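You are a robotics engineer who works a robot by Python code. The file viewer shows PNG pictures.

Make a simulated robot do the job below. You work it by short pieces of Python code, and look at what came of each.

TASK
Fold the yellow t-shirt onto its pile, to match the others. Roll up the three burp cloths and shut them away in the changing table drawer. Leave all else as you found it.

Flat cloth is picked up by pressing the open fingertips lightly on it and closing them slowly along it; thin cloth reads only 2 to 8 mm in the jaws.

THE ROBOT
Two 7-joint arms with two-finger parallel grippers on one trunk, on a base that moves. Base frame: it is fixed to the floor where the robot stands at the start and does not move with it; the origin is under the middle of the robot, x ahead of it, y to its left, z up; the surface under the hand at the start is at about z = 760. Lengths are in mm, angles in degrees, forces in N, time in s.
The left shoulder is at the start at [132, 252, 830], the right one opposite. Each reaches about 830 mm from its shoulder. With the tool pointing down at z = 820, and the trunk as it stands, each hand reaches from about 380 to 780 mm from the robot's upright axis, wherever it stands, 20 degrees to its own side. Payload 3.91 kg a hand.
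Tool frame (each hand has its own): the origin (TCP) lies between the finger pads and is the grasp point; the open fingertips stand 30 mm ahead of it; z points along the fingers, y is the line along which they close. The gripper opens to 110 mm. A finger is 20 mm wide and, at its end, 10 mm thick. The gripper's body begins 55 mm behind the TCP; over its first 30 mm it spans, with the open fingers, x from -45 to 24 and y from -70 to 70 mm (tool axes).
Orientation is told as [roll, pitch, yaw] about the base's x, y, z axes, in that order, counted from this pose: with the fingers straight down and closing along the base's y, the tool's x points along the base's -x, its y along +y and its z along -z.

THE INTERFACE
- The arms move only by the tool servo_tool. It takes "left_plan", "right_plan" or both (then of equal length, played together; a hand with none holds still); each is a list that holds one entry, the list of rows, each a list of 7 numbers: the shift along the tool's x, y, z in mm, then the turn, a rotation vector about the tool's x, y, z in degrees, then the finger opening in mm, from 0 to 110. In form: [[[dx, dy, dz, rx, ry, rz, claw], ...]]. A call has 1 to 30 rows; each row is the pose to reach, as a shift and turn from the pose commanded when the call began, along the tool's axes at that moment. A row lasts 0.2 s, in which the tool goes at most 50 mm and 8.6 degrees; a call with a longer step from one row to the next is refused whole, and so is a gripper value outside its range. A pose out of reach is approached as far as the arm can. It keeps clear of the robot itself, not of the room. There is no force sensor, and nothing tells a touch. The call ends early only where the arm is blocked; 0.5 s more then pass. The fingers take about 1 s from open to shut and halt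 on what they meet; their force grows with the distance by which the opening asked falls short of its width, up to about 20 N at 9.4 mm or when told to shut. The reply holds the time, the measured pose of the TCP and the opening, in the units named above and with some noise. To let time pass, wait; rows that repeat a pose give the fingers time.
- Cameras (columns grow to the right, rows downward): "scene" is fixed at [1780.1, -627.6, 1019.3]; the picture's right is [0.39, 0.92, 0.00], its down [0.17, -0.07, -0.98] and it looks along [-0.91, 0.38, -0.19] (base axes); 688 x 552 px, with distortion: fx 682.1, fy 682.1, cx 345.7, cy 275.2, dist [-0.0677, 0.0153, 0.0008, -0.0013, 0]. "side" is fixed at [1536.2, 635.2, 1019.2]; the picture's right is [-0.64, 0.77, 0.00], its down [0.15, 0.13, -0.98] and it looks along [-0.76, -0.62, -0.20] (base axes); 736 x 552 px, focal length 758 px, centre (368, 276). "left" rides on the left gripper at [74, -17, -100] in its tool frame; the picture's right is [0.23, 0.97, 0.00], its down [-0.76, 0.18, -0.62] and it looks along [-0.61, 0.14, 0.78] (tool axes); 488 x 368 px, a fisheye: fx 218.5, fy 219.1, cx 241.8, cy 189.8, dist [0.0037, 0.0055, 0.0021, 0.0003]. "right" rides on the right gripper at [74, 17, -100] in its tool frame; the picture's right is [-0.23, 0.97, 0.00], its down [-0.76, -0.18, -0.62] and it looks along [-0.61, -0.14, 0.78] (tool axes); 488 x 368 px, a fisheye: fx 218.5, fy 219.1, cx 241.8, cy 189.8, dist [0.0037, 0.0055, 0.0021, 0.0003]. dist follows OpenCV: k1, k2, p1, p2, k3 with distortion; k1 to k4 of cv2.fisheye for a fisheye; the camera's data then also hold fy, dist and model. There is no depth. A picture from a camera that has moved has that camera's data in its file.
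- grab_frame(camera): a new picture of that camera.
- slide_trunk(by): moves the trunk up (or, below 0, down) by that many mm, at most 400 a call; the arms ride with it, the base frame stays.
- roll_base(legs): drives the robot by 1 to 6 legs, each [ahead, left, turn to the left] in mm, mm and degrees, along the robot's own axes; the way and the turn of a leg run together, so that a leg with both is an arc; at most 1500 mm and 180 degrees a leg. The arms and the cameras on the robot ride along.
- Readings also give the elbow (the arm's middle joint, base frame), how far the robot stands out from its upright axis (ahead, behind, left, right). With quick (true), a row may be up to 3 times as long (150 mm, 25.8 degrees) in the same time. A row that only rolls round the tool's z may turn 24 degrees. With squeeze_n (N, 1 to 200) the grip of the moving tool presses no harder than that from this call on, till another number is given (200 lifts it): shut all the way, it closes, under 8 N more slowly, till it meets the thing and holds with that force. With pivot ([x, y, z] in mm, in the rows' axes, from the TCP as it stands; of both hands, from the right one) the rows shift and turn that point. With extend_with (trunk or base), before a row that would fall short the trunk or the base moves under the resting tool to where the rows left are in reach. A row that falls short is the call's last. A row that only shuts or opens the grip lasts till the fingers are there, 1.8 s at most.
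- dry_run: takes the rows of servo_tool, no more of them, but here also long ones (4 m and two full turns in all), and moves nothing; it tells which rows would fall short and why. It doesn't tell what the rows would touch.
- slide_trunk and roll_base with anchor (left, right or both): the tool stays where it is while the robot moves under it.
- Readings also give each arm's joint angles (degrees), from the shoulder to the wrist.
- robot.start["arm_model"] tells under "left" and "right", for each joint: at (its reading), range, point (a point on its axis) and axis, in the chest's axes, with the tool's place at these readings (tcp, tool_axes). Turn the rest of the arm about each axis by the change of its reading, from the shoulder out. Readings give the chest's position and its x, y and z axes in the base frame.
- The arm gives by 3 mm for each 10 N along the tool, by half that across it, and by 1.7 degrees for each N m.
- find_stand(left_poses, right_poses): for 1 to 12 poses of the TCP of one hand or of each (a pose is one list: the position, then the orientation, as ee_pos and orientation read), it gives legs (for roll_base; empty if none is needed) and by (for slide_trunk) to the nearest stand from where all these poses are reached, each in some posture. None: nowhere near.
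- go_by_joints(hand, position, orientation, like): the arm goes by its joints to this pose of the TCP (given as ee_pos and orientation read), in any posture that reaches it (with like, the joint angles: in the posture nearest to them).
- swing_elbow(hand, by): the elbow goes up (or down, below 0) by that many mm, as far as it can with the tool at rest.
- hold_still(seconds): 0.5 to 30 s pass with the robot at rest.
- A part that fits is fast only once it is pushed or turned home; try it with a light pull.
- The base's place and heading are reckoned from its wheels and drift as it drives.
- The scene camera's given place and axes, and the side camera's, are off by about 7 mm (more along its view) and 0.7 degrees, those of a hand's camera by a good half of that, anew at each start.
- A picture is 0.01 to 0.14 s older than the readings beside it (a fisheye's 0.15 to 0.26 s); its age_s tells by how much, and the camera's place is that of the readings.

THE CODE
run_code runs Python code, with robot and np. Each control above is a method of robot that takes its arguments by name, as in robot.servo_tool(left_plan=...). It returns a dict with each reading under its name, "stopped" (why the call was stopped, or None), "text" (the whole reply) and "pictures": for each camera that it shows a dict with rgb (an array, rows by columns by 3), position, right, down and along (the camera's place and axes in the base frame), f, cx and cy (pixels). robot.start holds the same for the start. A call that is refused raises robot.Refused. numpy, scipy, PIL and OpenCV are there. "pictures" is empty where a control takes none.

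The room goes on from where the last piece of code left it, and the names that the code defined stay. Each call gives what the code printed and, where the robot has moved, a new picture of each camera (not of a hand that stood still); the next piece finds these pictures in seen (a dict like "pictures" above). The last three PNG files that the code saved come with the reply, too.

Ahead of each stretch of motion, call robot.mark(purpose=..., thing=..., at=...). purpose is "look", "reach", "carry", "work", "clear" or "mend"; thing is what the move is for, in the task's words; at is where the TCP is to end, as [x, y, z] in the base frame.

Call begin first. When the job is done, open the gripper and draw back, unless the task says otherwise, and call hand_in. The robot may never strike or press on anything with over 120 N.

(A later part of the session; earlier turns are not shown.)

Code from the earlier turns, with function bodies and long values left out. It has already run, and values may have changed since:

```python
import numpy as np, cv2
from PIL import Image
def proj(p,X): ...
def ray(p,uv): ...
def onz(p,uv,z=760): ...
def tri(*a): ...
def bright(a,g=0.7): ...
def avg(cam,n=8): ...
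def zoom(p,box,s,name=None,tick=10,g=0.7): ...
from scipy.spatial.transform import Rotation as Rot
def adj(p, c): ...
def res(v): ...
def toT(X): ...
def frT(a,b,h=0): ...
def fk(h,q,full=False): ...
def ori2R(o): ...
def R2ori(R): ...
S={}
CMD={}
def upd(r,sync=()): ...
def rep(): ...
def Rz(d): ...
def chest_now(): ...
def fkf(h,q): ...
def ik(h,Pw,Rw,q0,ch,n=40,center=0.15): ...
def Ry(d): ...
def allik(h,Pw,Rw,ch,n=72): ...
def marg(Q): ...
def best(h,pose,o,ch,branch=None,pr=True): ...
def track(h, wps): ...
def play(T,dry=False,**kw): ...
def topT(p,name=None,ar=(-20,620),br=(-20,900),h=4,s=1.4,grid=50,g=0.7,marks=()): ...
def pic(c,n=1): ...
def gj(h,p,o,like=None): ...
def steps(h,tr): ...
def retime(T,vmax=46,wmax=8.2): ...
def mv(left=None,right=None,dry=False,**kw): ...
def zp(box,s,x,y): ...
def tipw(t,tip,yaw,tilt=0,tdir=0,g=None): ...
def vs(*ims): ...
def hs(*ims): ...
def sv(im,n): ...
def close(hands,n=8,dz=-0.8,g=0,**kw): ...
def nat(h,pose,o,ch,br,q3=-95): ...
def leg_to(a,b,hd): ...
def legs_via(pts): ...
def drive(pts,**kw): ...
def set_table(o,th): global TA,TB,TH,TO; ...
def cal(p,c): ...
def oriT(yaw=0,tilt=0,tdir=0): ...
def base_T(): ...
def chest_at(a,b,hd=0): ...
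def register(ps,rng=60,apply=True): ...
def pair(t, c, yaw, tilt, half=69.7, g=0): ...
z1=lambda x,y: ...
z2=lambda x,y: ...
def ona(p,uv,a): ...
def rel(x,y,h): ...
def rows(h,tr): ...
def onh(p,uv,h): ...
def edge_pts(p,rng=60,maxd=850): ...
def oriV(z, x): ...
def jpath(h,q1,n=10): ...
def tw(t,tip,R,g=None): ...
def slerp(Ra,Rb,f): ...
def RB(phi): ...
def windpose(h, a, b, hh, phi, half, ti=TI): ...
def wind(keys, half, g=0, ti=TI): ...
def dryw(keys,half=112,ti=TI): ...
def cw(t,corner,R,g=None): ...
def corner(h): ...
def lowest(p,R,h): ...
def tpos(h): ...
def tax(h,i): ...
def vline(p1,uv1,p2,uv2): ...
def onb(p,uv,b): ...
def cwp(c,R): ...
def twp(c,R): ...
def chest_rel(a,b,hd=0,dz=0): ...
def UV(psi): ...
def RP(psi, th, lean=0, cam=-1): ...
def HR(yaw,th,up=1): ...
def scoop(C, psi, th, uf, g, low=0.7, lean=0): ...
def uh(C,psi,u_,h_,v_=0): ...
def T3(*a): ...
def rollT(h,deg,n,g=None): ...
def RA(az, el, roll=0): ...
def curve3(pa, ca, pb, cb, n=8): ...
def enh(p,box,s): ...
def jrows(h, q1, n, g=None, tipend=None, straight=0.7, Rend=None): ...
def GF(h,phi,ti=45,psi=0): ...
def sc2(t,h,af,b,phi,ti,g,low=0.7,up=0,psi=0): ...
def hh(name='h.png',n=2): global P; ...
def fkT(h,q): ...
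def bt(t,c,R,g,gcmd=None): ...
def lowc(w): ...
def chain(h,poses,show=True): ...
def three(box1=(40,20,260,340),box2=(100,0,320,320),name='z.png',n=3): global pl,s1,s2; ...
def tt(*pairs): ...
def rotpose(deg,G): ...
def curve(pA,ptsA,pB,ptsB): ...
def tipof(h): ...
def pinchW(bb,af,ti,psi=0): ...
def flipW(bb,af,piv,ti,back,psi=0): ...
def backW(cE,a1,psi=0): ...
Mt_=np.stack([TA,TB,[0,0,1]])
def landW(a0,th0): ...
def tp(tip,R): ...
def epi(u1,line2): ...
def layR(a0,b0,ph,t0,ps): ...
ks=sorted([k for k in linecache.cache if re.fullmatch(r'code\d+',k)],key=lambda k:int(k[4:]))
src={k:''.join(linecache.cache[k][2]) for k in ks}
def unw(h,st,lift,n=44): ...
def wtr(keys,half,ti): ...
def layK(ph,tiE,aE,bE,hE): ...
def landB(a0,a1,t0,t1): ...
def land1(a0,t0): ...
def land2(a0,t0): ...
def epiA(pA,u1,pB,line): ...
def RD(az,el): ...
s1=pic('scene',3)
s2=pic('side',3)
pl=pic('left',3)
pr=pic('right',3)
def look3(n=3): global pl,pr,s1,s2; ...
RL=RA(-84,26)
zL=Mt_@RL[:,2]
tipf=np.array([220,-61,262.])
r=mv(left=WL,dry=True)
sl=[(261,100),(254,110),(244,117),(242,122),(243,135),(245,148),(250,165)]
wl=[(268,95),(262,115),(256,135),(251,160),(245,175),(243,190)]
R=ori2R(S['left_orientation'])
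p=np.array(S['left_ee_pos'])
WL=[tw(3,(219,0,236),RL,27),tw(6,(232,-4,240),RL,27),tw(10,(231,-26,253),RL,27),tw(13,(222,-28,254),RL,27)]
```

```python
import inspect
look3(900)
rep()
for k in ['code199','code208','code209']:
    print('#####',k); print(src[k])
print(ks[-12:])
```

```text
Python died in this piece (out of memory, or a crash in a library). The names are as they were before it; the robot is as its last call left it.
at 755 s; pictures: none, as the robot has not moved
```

```python
print(len(src), ks[-12:])
rep()
```

```text
249 ['code237', 'code238', 'code239', 'code240', 'code241', 'code242', 'code243', 'code244', 'code245', 'code246', 'code247', 'code248']
left T [220.5  -4.3 237.2] cmd [219.2  -1.2 240.8] ori [177.9, 64.4, -85.1] open 27.4 q [53, 12, -18, 85, -50, 62, -83] elb [-90. 247.  98.]
right T [172.8 -60.3 480.3] cmd [176.  -62.6 480.4] ori [-2.7, 32.1, 125.4] open 1.9 q [159, -4, -100, 69, -76, 110, 119] elb [ -13. -265.  594.]
t 754.3 stopped None base [159.1, -659.4, 1.0] chest [204.6, -658.2, 1146.9] trunk [-401.0, 114.0] out [595.0, 290.0, 377.0, 311.0]
at 755 s; pictures: none, as the robot has not moved
```

```python
import linecache,re
ks=sorted([k for k in linecache.cache if re.fullmatch(r'code\d+',k)],key=lambda k:int(k[4:]))
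src={k:''.join(linecache.cache[k][2]) for k in ks}
look3(6)
Image.fromarray(np.hstack([zoom(s1,(80,110,160,200),8,g=0.8),zoom(s2,(145,85,225,175),8,g=0.8),zoom(pl,(200,90,280,180),8,g=0.6)])).save('z.png')
Image.fromarray(np.hstack([zoom(s1,(0,40,330,360),3),zoom(s2,(60,20,390,340),3)])).save('y.png')
Image.fromarray(np.hstack([zoom(pl,(0,0,488,368),2),zoom(pr,(0,0,488,368),2)])).save('x.png')
```

```text
at 755 s; pictures: z.png, y.png, x.png
```

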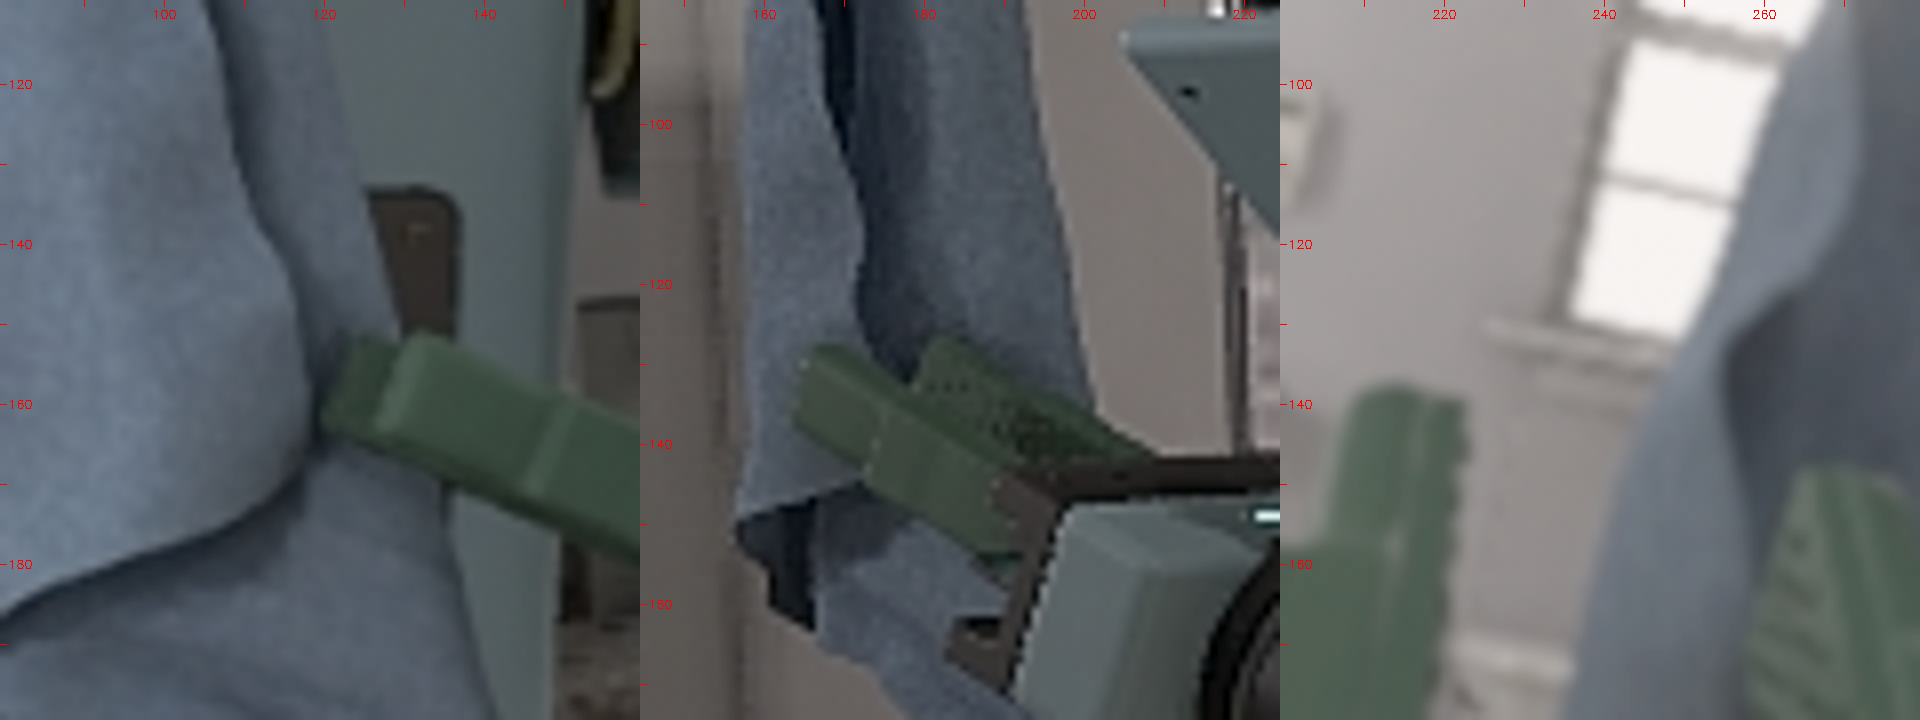

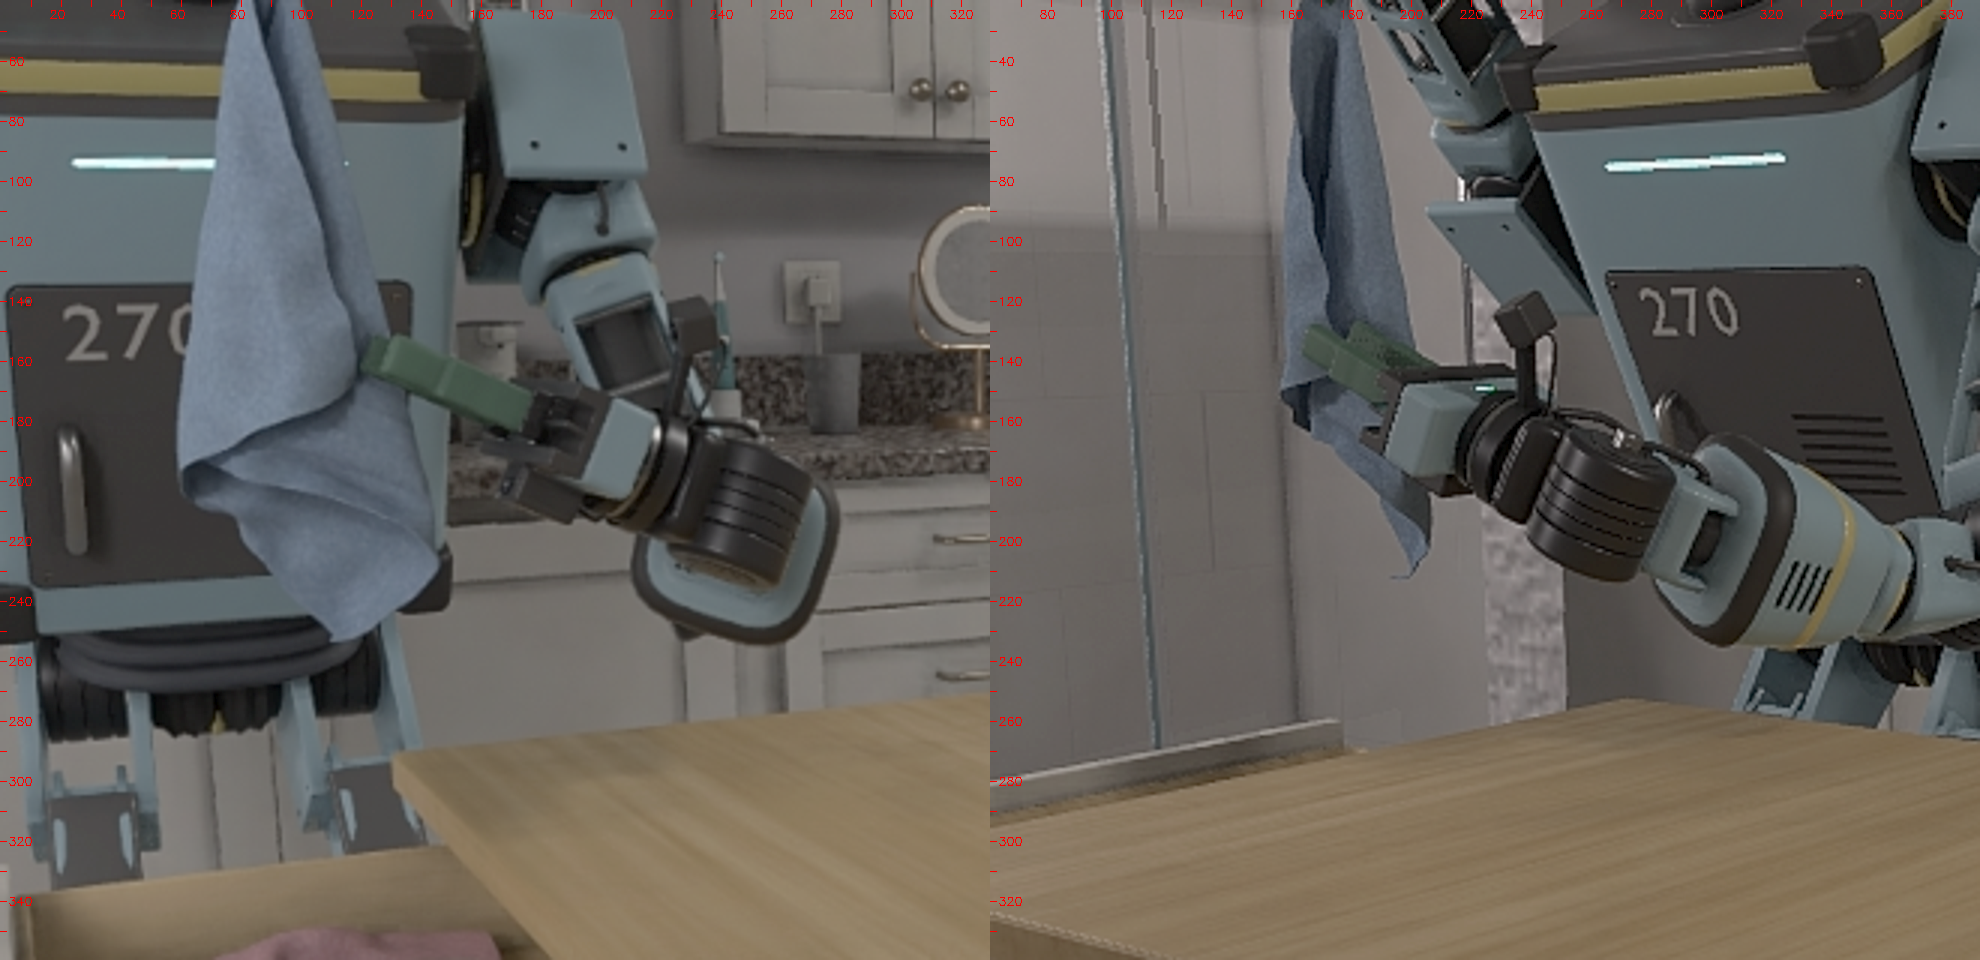

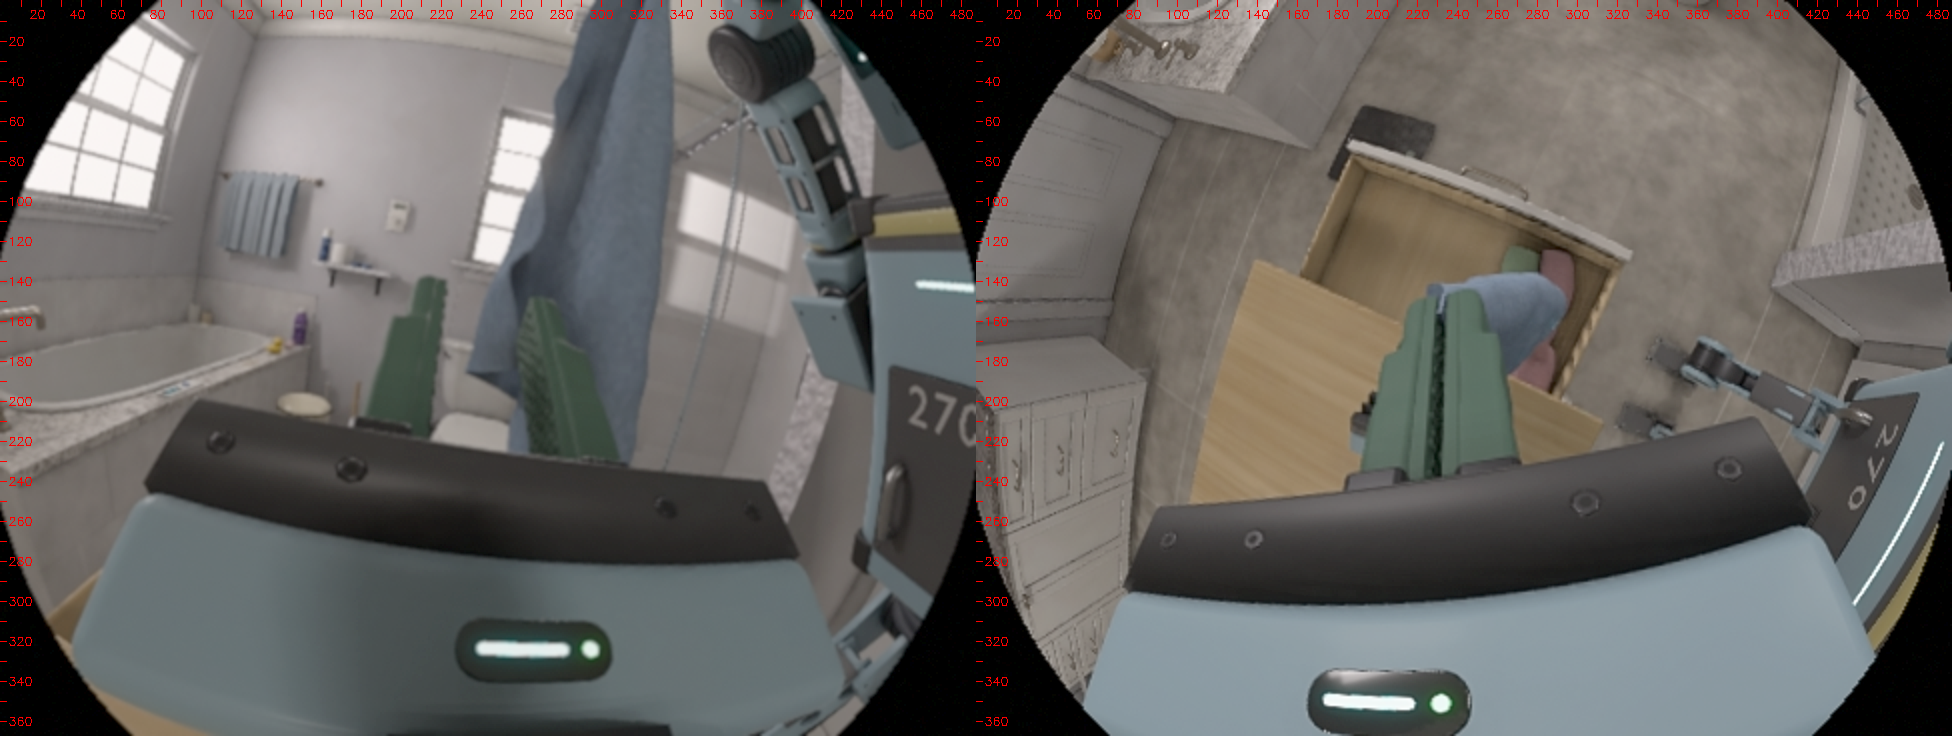

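```python
WL=[tw(2,(216,-30,253),RL,27),tw(5,(215.5,-45,257),RL,27),tw(8,(217.5,-59,263),RL,27)]
robot.mark(purpose='mend',thing='blue burp cloth',at=frT(*WL[-1][1]).tolist())
mv(left=WL); rep(); look3(4)
Image.fromarray(np.hstack([zoom(s1,(80,110,160,200),8,g=0.8),zoom(s2,(145,85,225,175),8,g=0.8),zoom(pl,(200,110,280,200),8,g=0.6)])).save('z.png')
```

```text
left T [216.9 -35.9 246.7] cmd [214.7 -32.2 249.8] ori [177.9, 64.4, -85.1] open 27.4 q [53, 9, -20, 86, -53, 59, -82] elb [-85. 232.  96.]
right T [172.8 -60.3 480.3] cmd [176.  -62.6 480.4] ori [-2.7, 32.1, 125.4] open 1.9 q [159, -4, -100, 69, -76, 110, 119] elb [ -13. -265.  594.]
t 757.5 stopped None base [159.1, -659.4, 1.0] chest [204.6, -658.1, 1146.9] trunk [-401.0, 114.0] out [592.0, 290.0, 362.0, 311.0]
at 758 s; pictures: scene, left, side, z.png
```

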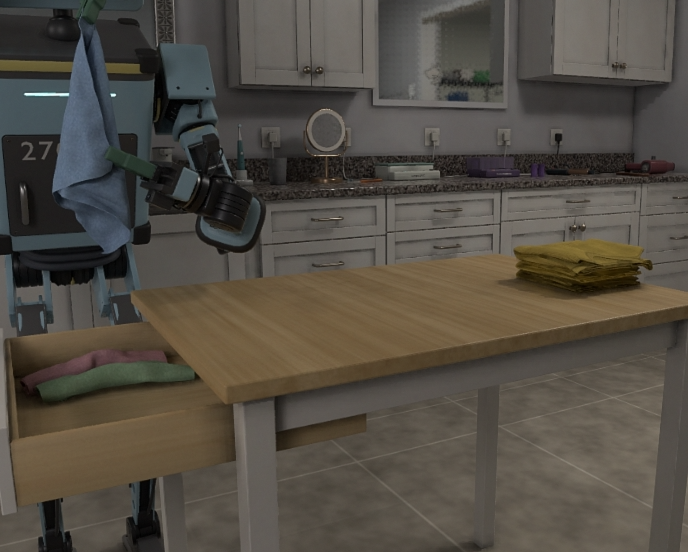

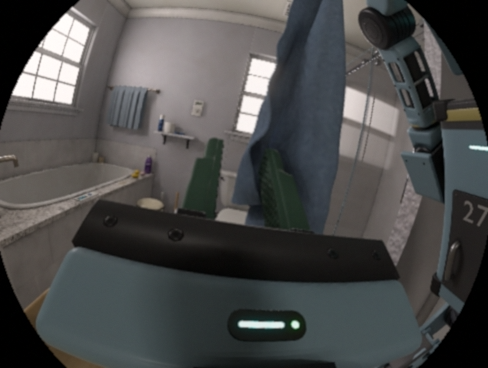

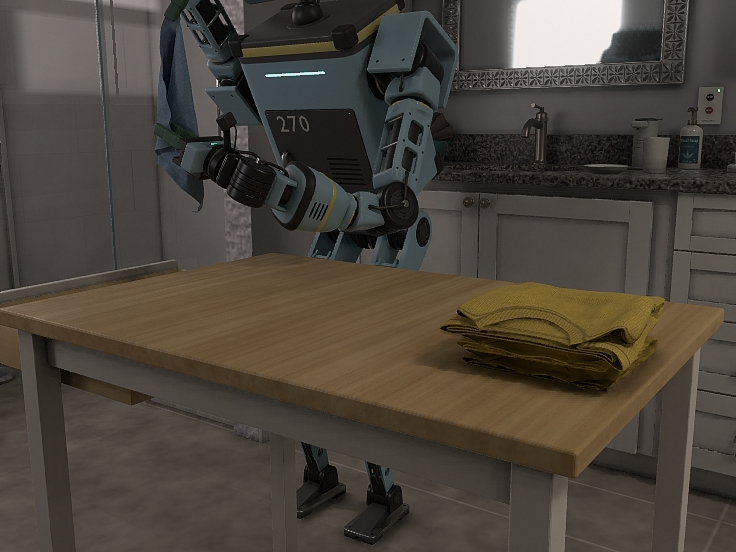

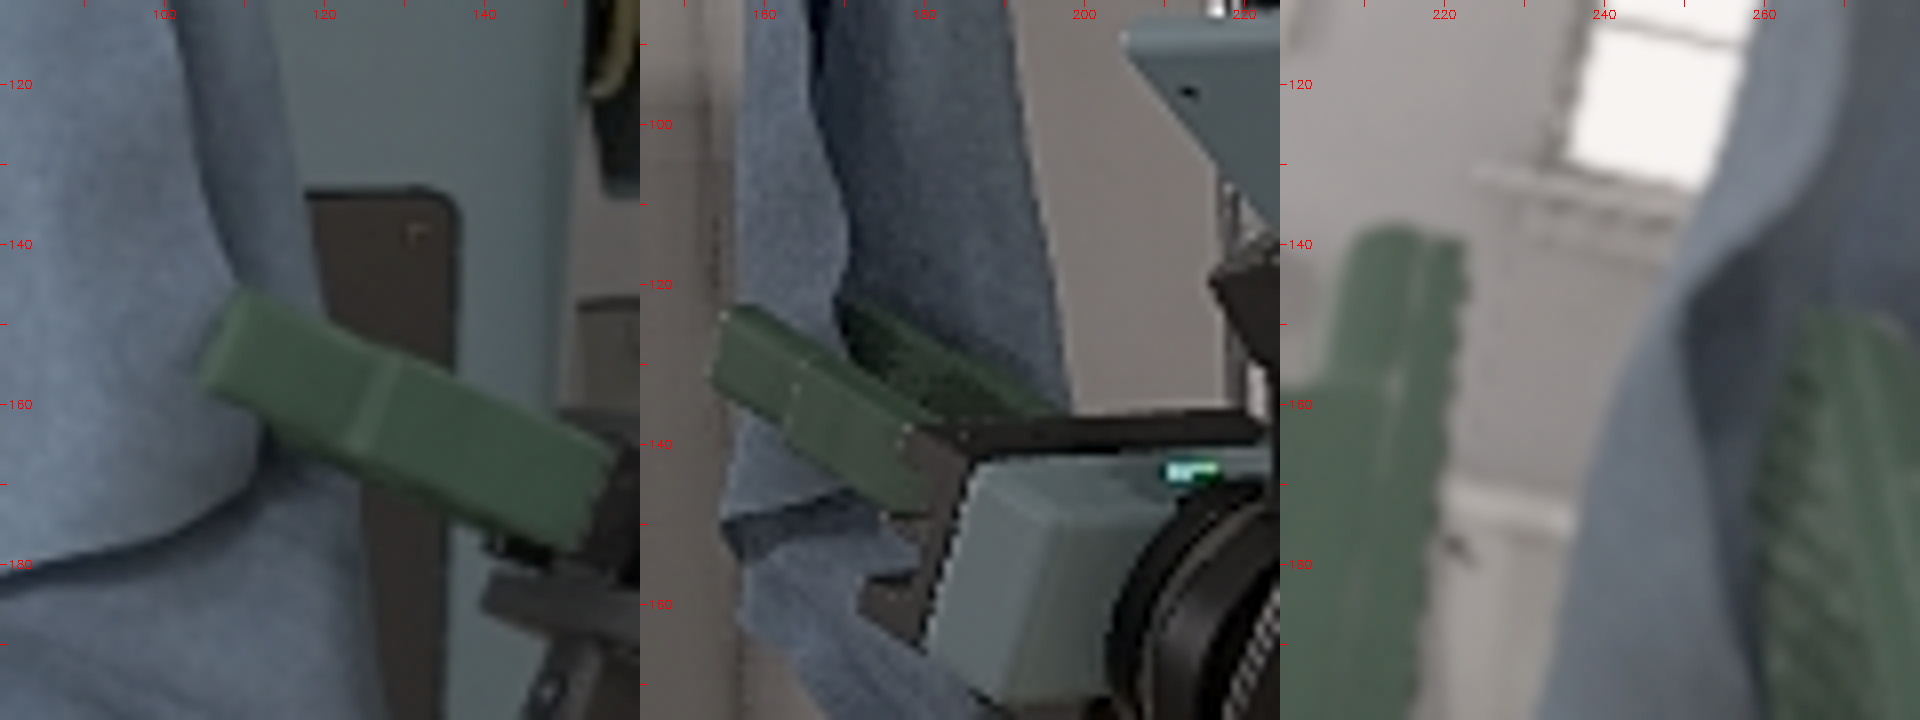

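```python
look3(8)
sl=[(270,115),(267,130),(259,139),(252,146),(250,152),(251,165),(254,178),(257,190),(259,200)]
R=ori2R(S['left_orientation']); p=np.array(S['left_ee_pos'])
for u in((102,115),(104,128),(107,139),(110,147),(112,163),(111.5,168)):
    o=epiA(s1,u,pl,sl); X=frT(*o[0][0]); print(u,o,'tool',(R.T@(X-p)).round(1))
for u in((166,100),(169,108),(171,115),(169,122),(170,128)):
    o=epiA(s2,u,pl,sl); X=frT(*o[0][0]); print(u,o,'tool',(R.T@(X-p)).round(1))
for nm,q in(('far top',(10,-13.7-5,30)),('near top',(10,13.7+5,30))): print(nm,proj(s1,p+R@np.array(q)).round(1),proj(s2,p+R@np.array(q)).round(1),proj(pl,p+R@np.array(q)).round(1))
Image.fromarray(np.hstack([zoom(s1,(90,130,140,185),16,g=0.7),zoom(pl,(215,120,295,220),9,g=0.5)[:880]])).save('z.png')
```

```text
(102, 115) ((array([206.1, -58.7, 303.4]), [10.8, 10.8]), array([270., 115.])) tool [41.6 13.9 43.9]
(104, 128) ((array([205.9, -55.6, 293.4]), [1.4, 1.4]), array([270., 115.])) tool [33.9 13.6 36.8]
(107, 139) ((array([207.5, -52.2, 278.3]), [0.1, 0.1]), array([264., 134.])) tool [21.7 11.5 27.4]
(110, 147) ((array([213.7, -49.5, 266. ]), [0.0, 0.0]), array([251., 150.])) tool [11.6  4.8 20.3]
(112, 163) ((array([204.3, -46.8, 241.9]), [0.1, 0.1]), array([257., 189.])) tool [-8.7 13.5  6.5]
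(111.5, 168) ((array([201.1, -47.7, 234.5]), [0.4, 0.4]), array([259., 200.])) tool [-15.7  16.7   3.8]
(166, 100) ((array([203.4, -69.1, 300.5]), [6.4, 6.4]), array([270., 115.])) tool [34.6 17.6 51.7]
(169, 108) ((array([205.8, -57.1, 292.1]), [0.1, 0.1]), array([270., 115.])) tool [32.1 13.8 37.6]
(171, 115) ((array([207. , -51.2, 279.4]), [0.1, 0.1]), array([265., 132.])) tool [23.2 11.9 26.9]
(169, 122) ((array([213.6, -49.9, 266.6]), [0.0, 0.0]), array([251., 149.])) tool [12.   5.  20.9]
(170, 128) ((array([211.1, -51.1, 255.8]), [0.0, 0.0]), array([251., 166.])) tool [ 1.8  7.4 17. ]
far top [107.4 145.3] [155.9 121. ] [216.1 138.6]
near top [101.3 145.3] [170.6 120.8] [268.8 149.3]
at 758 s; pictures: z.png
```

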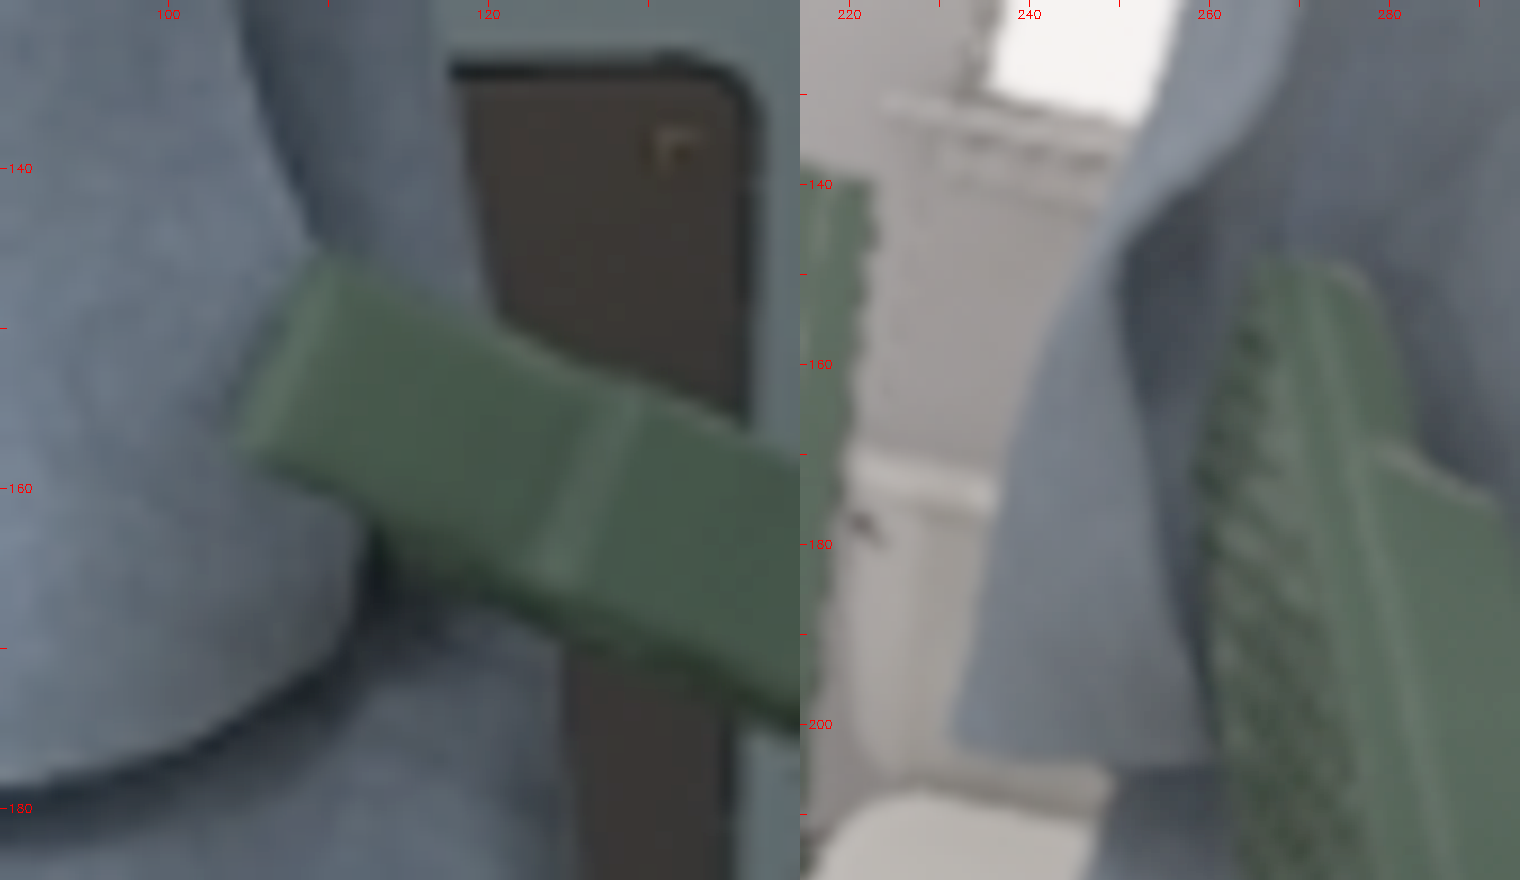

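```python
t0=np.array(tipof('left')); xL=Mt_@RL[:,0]; yL=Mt_@RL[:,1]
WL=[tw(2,tuple(t0-4*xL+3*yL),RL,27),tw(4,tuple(t0-7*xL+4*yL),RL,20),tw(6,tuple(t0-7*xL+4*yL),RL,0),tw(7,tuple(t0-7*xL+4*yL),RL,0)]
mv(left=WL); rep(); look3(4)
Image.fromarray(np.hstack([zoom(s1,(80,110,160,200),8,g=0.8),zoom(s2,(145,85,225,175),8,g=0.8),zoom(pl,(200,110,280,200),8,g=0.6)])).save('z.png')
```

```text
left T [213.5 -38.8 241.1] cmd [211.  -35.7 243.6] ori [177.9, 64.3, -85.0] open 2.3 q [52, 9, -21, 86, -53, 59, -83] elb [-88. 229.  90.]
right T [172.8 -60.3 480.3] cmd [176.  -62.6 480.4] ori [-2.7, 32.1, 125.4] open 1.9 q [159, -4, -100, 69, -76, 110, 119] elb [ -13. -265.  594.]
t 764.1 stopped None base [159.2, -659.4, 1.0] chest [204.6, -658.1, 1146.9] trunk [-401.0, 114.0] out [587.0, 290.0, 361.0, 311.0]
at 764 s; pictures: scene, left, side, z.png
```

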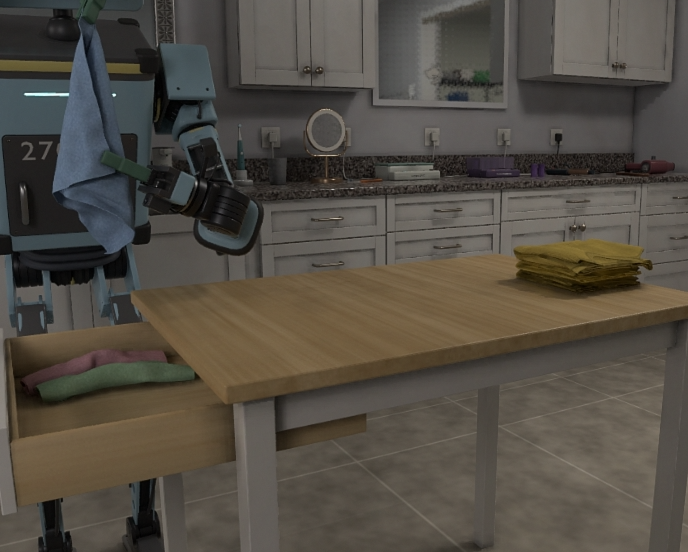

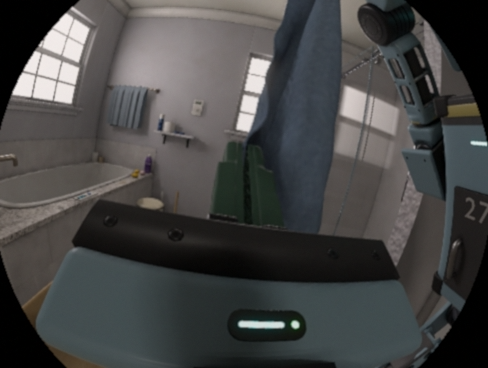

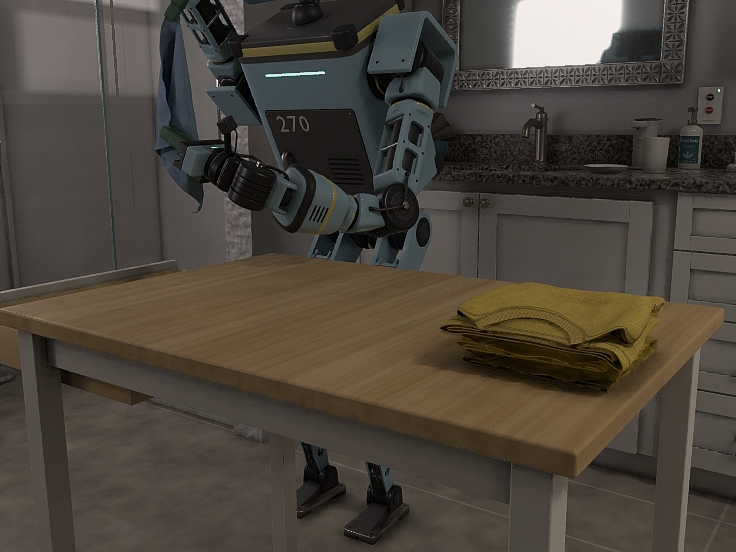

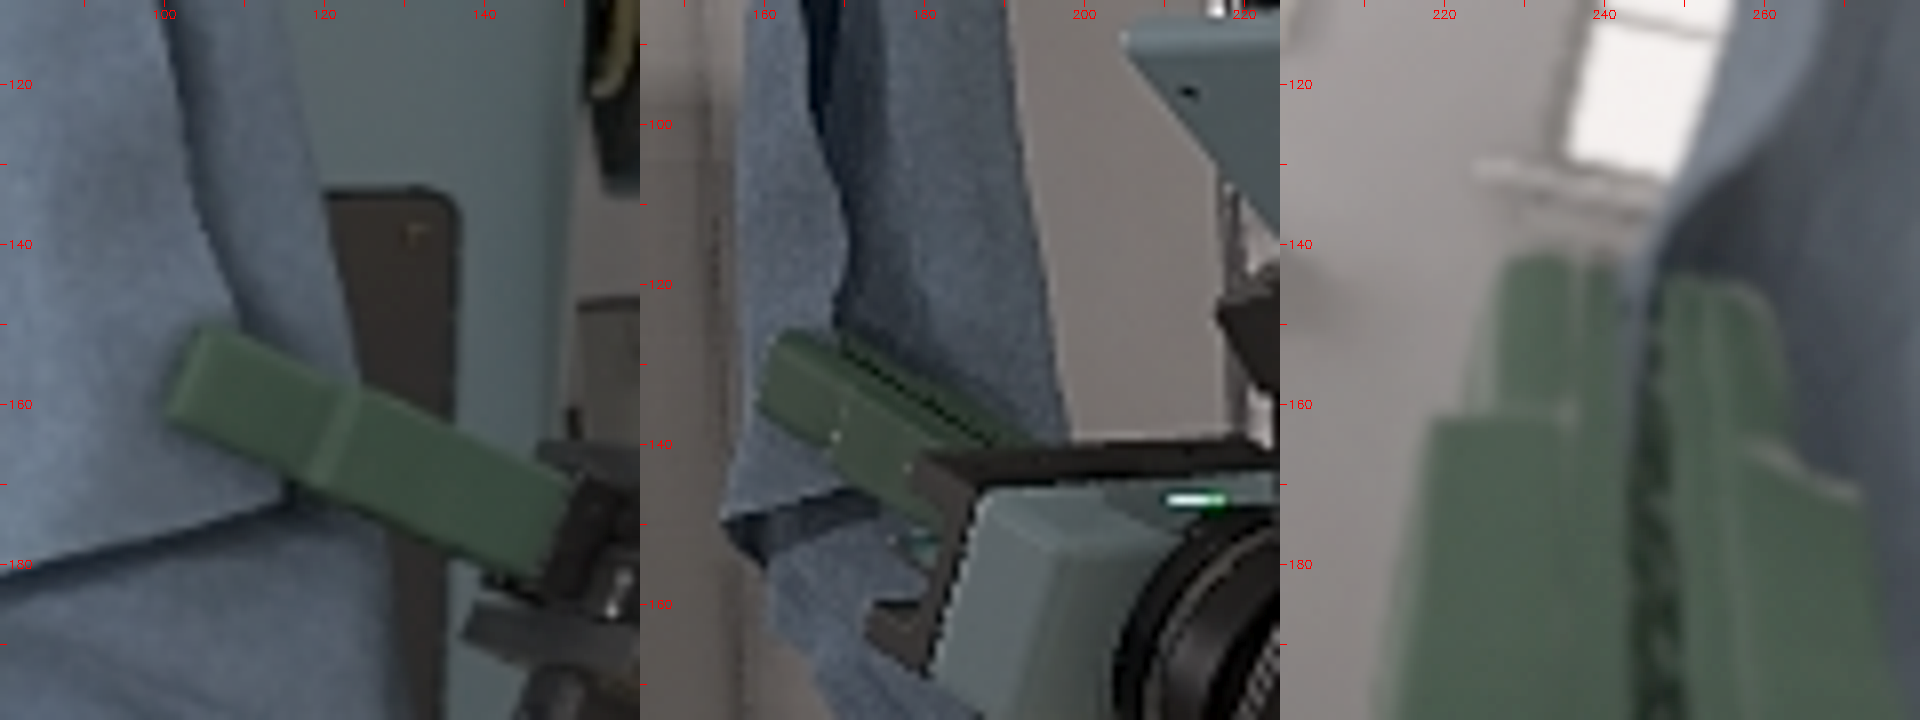

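```python
Rh=Rz(105)@CMD['right'][1]
pL,RLw=windpose('left',205,10,325,0,103); pR,RRw=windpose('right',205,10,325,0,103)
tL1=toT(frT(*pL)+30*RLw[:,2]); tR1=toT(frT(*pR)+30*RRw[:,2]); tL0,tR0=np.array(tipof('left')),np.array(tipof('right')); print(tL0,tR0,tL1,tR1)
n=26; f=np.arange(1,n+1)/n; f=f-np.sin(2*np.pi*f)/(2*np.pi)*0.7
m0,m1=(tL0+tR0)/2,(tL1+tR1)/2; d0,d1=tL0-tR0,tL1-tR1; L0,L1=np.linalg.norm(d0),np.linalg.norm(d1); an=np.arccos(d0@d1/L0/L1); print(L0,L1,np.degrees(an))
TL=[];TR=[]; RL0,RR0=CMD['left'][1],CMD['right'][1]
for x in f:
    d=(np.sin((1-x)*an)*d0/L0+np.sin(x*an)*d1/L1)/np.sin(an)*(L0+(L1-L0)*x-12*np.sin(np.pi*x)); m=m0+(m1-m0)*x
    Rl=slerp(RL0,RLw,x); Rr=Rz(-105*(1-x))@slerp(Rh,RRw,x)
    TL.append((frT(*(m+d/2))-30*Rl[:,2],Rl,0)); TR.append((frT(*(m-d/2))-30*Rr[:,2],Rr,0))
T=retime({'left':TL,'right':TR}); r=play(T,dry=True)
print(np.degrees(Rot.from_matrix(Rh.T@RRw).magnitude()))
wk2=[(190,-8,305,60),(164,-30,274,138),(130,-48,257,200),(114,-50,248,268),(164,10,224,338),(195,80,202,388)]
rw={h:[T[h][i] for i in np.linspace(1,len(T[h])-1,10).astype(int)]+[(frT(*windpose(h,*k,112)[0]),windpose(h,*k,112)[1],0) for k in wk2[:4]] for h in T}
print(robot.dry_run(**{h+'_plan':[rows(h,rw[h])] for h in rw})['text'][:600])
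```

```text
[213.8 -62.5 256.7] [186. -75. 455.] [205.  107.7 323.5] [205.  -87.7 323.5]
200.62841184527014 195.40161471533597 86.41930436246295
left rows 27 max step 12.0 mm 3.2 deg
right rows 27 max step 9.9 mm 8.1 deg
every row is in reach
46.5871674726844
every row is in reach
at 764 s; pictures: scene, side
```

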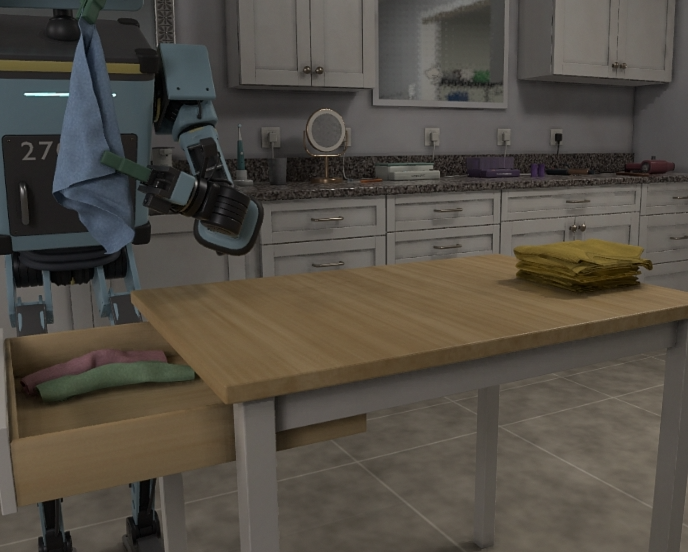

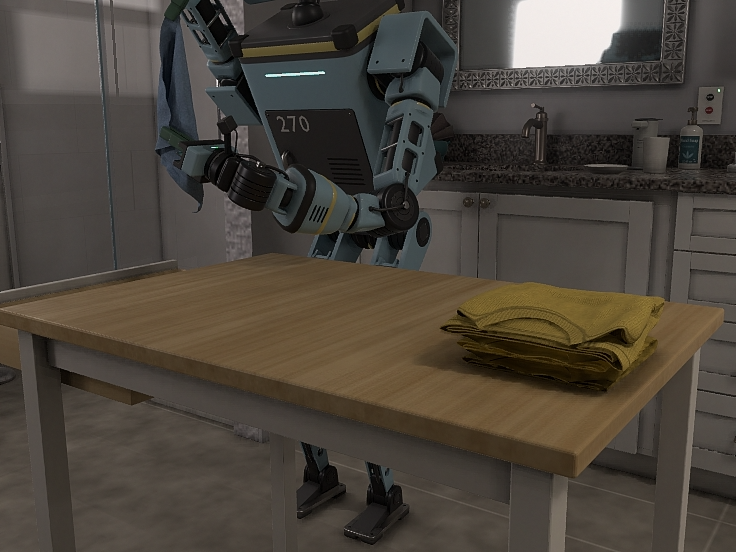

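```python
pL,RLw=windpose('left',205,10,325,0,106); pR,RRw=windpose('right',205,10,325,0,106)
tL1=toT(frT(*pL)+30*RLw[:,2]); tR1=toT(frT(*pR)+30*RRw[:,2])
m1=(tL1+tR1)/2; d1=tL1-tR1; L1=np.linalg.norm(d1); an=np.arccos(d0@d1/L0/L1)
TL=[];TR=[]
for x in f:
    d=(np.sin((1-x)*an)*d0/L0+np.sin(x*an)*d1/L1)/np.sin(an)*(L0+(L1-L0)*x-14*np.sin(np.pi*x)); m=m0+(m1-m0)*x
    Rl=slerp(RL0,RLw,x); Rr=Rz(-105*(1-x))@slerp(Rh,RRw,x)
    TL.append((frT(*(m+d/2))-30*Rl[:,2],Rl,0)); TR.append((frT(*(m-d/2))-30*Rr[:,2],Rr,0))
T=retime({'left':TL,'right':TR})
robot.mark(purpose='work',thing='blue burp cloth',at=frT(*pL).tolist())
play(T); rep()
s1=pic('scene',2); s2=pic('side',2); hh()
Image.fromarray(np.hstack([zoom(s1,(30,70,260,320),4),zoom(s2,(100,50,330,300),4)])).save('z.png')
```

```text
left T [209.2 132.6 337. ] cmd [205.  136.1 339.4] ori [1.4, 57.6, 92.3] open 2.3 q [87, 43, -33, 92, -67, 87, -45] elb [-29. 406. 277.]
right T [ 201.6 -114.1  338.7] cmd [ 205.  -116.1  339.4] ori [-0.1, 58.1, -88.8] open 1.9 q [113, 40, -75, 97, -56, 55, -41] elb [  11. -508.  371.]
t 770.0 stopped None base [159.2, -659.4, 1.0] chest [204.3, -656.9, 1148.5] trunk [-401.0, 114.0] out [590.0, 290.0, 549.0, 518.0]
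at 771 s; pictures: scene, right, left, side, h.png, z.png
```

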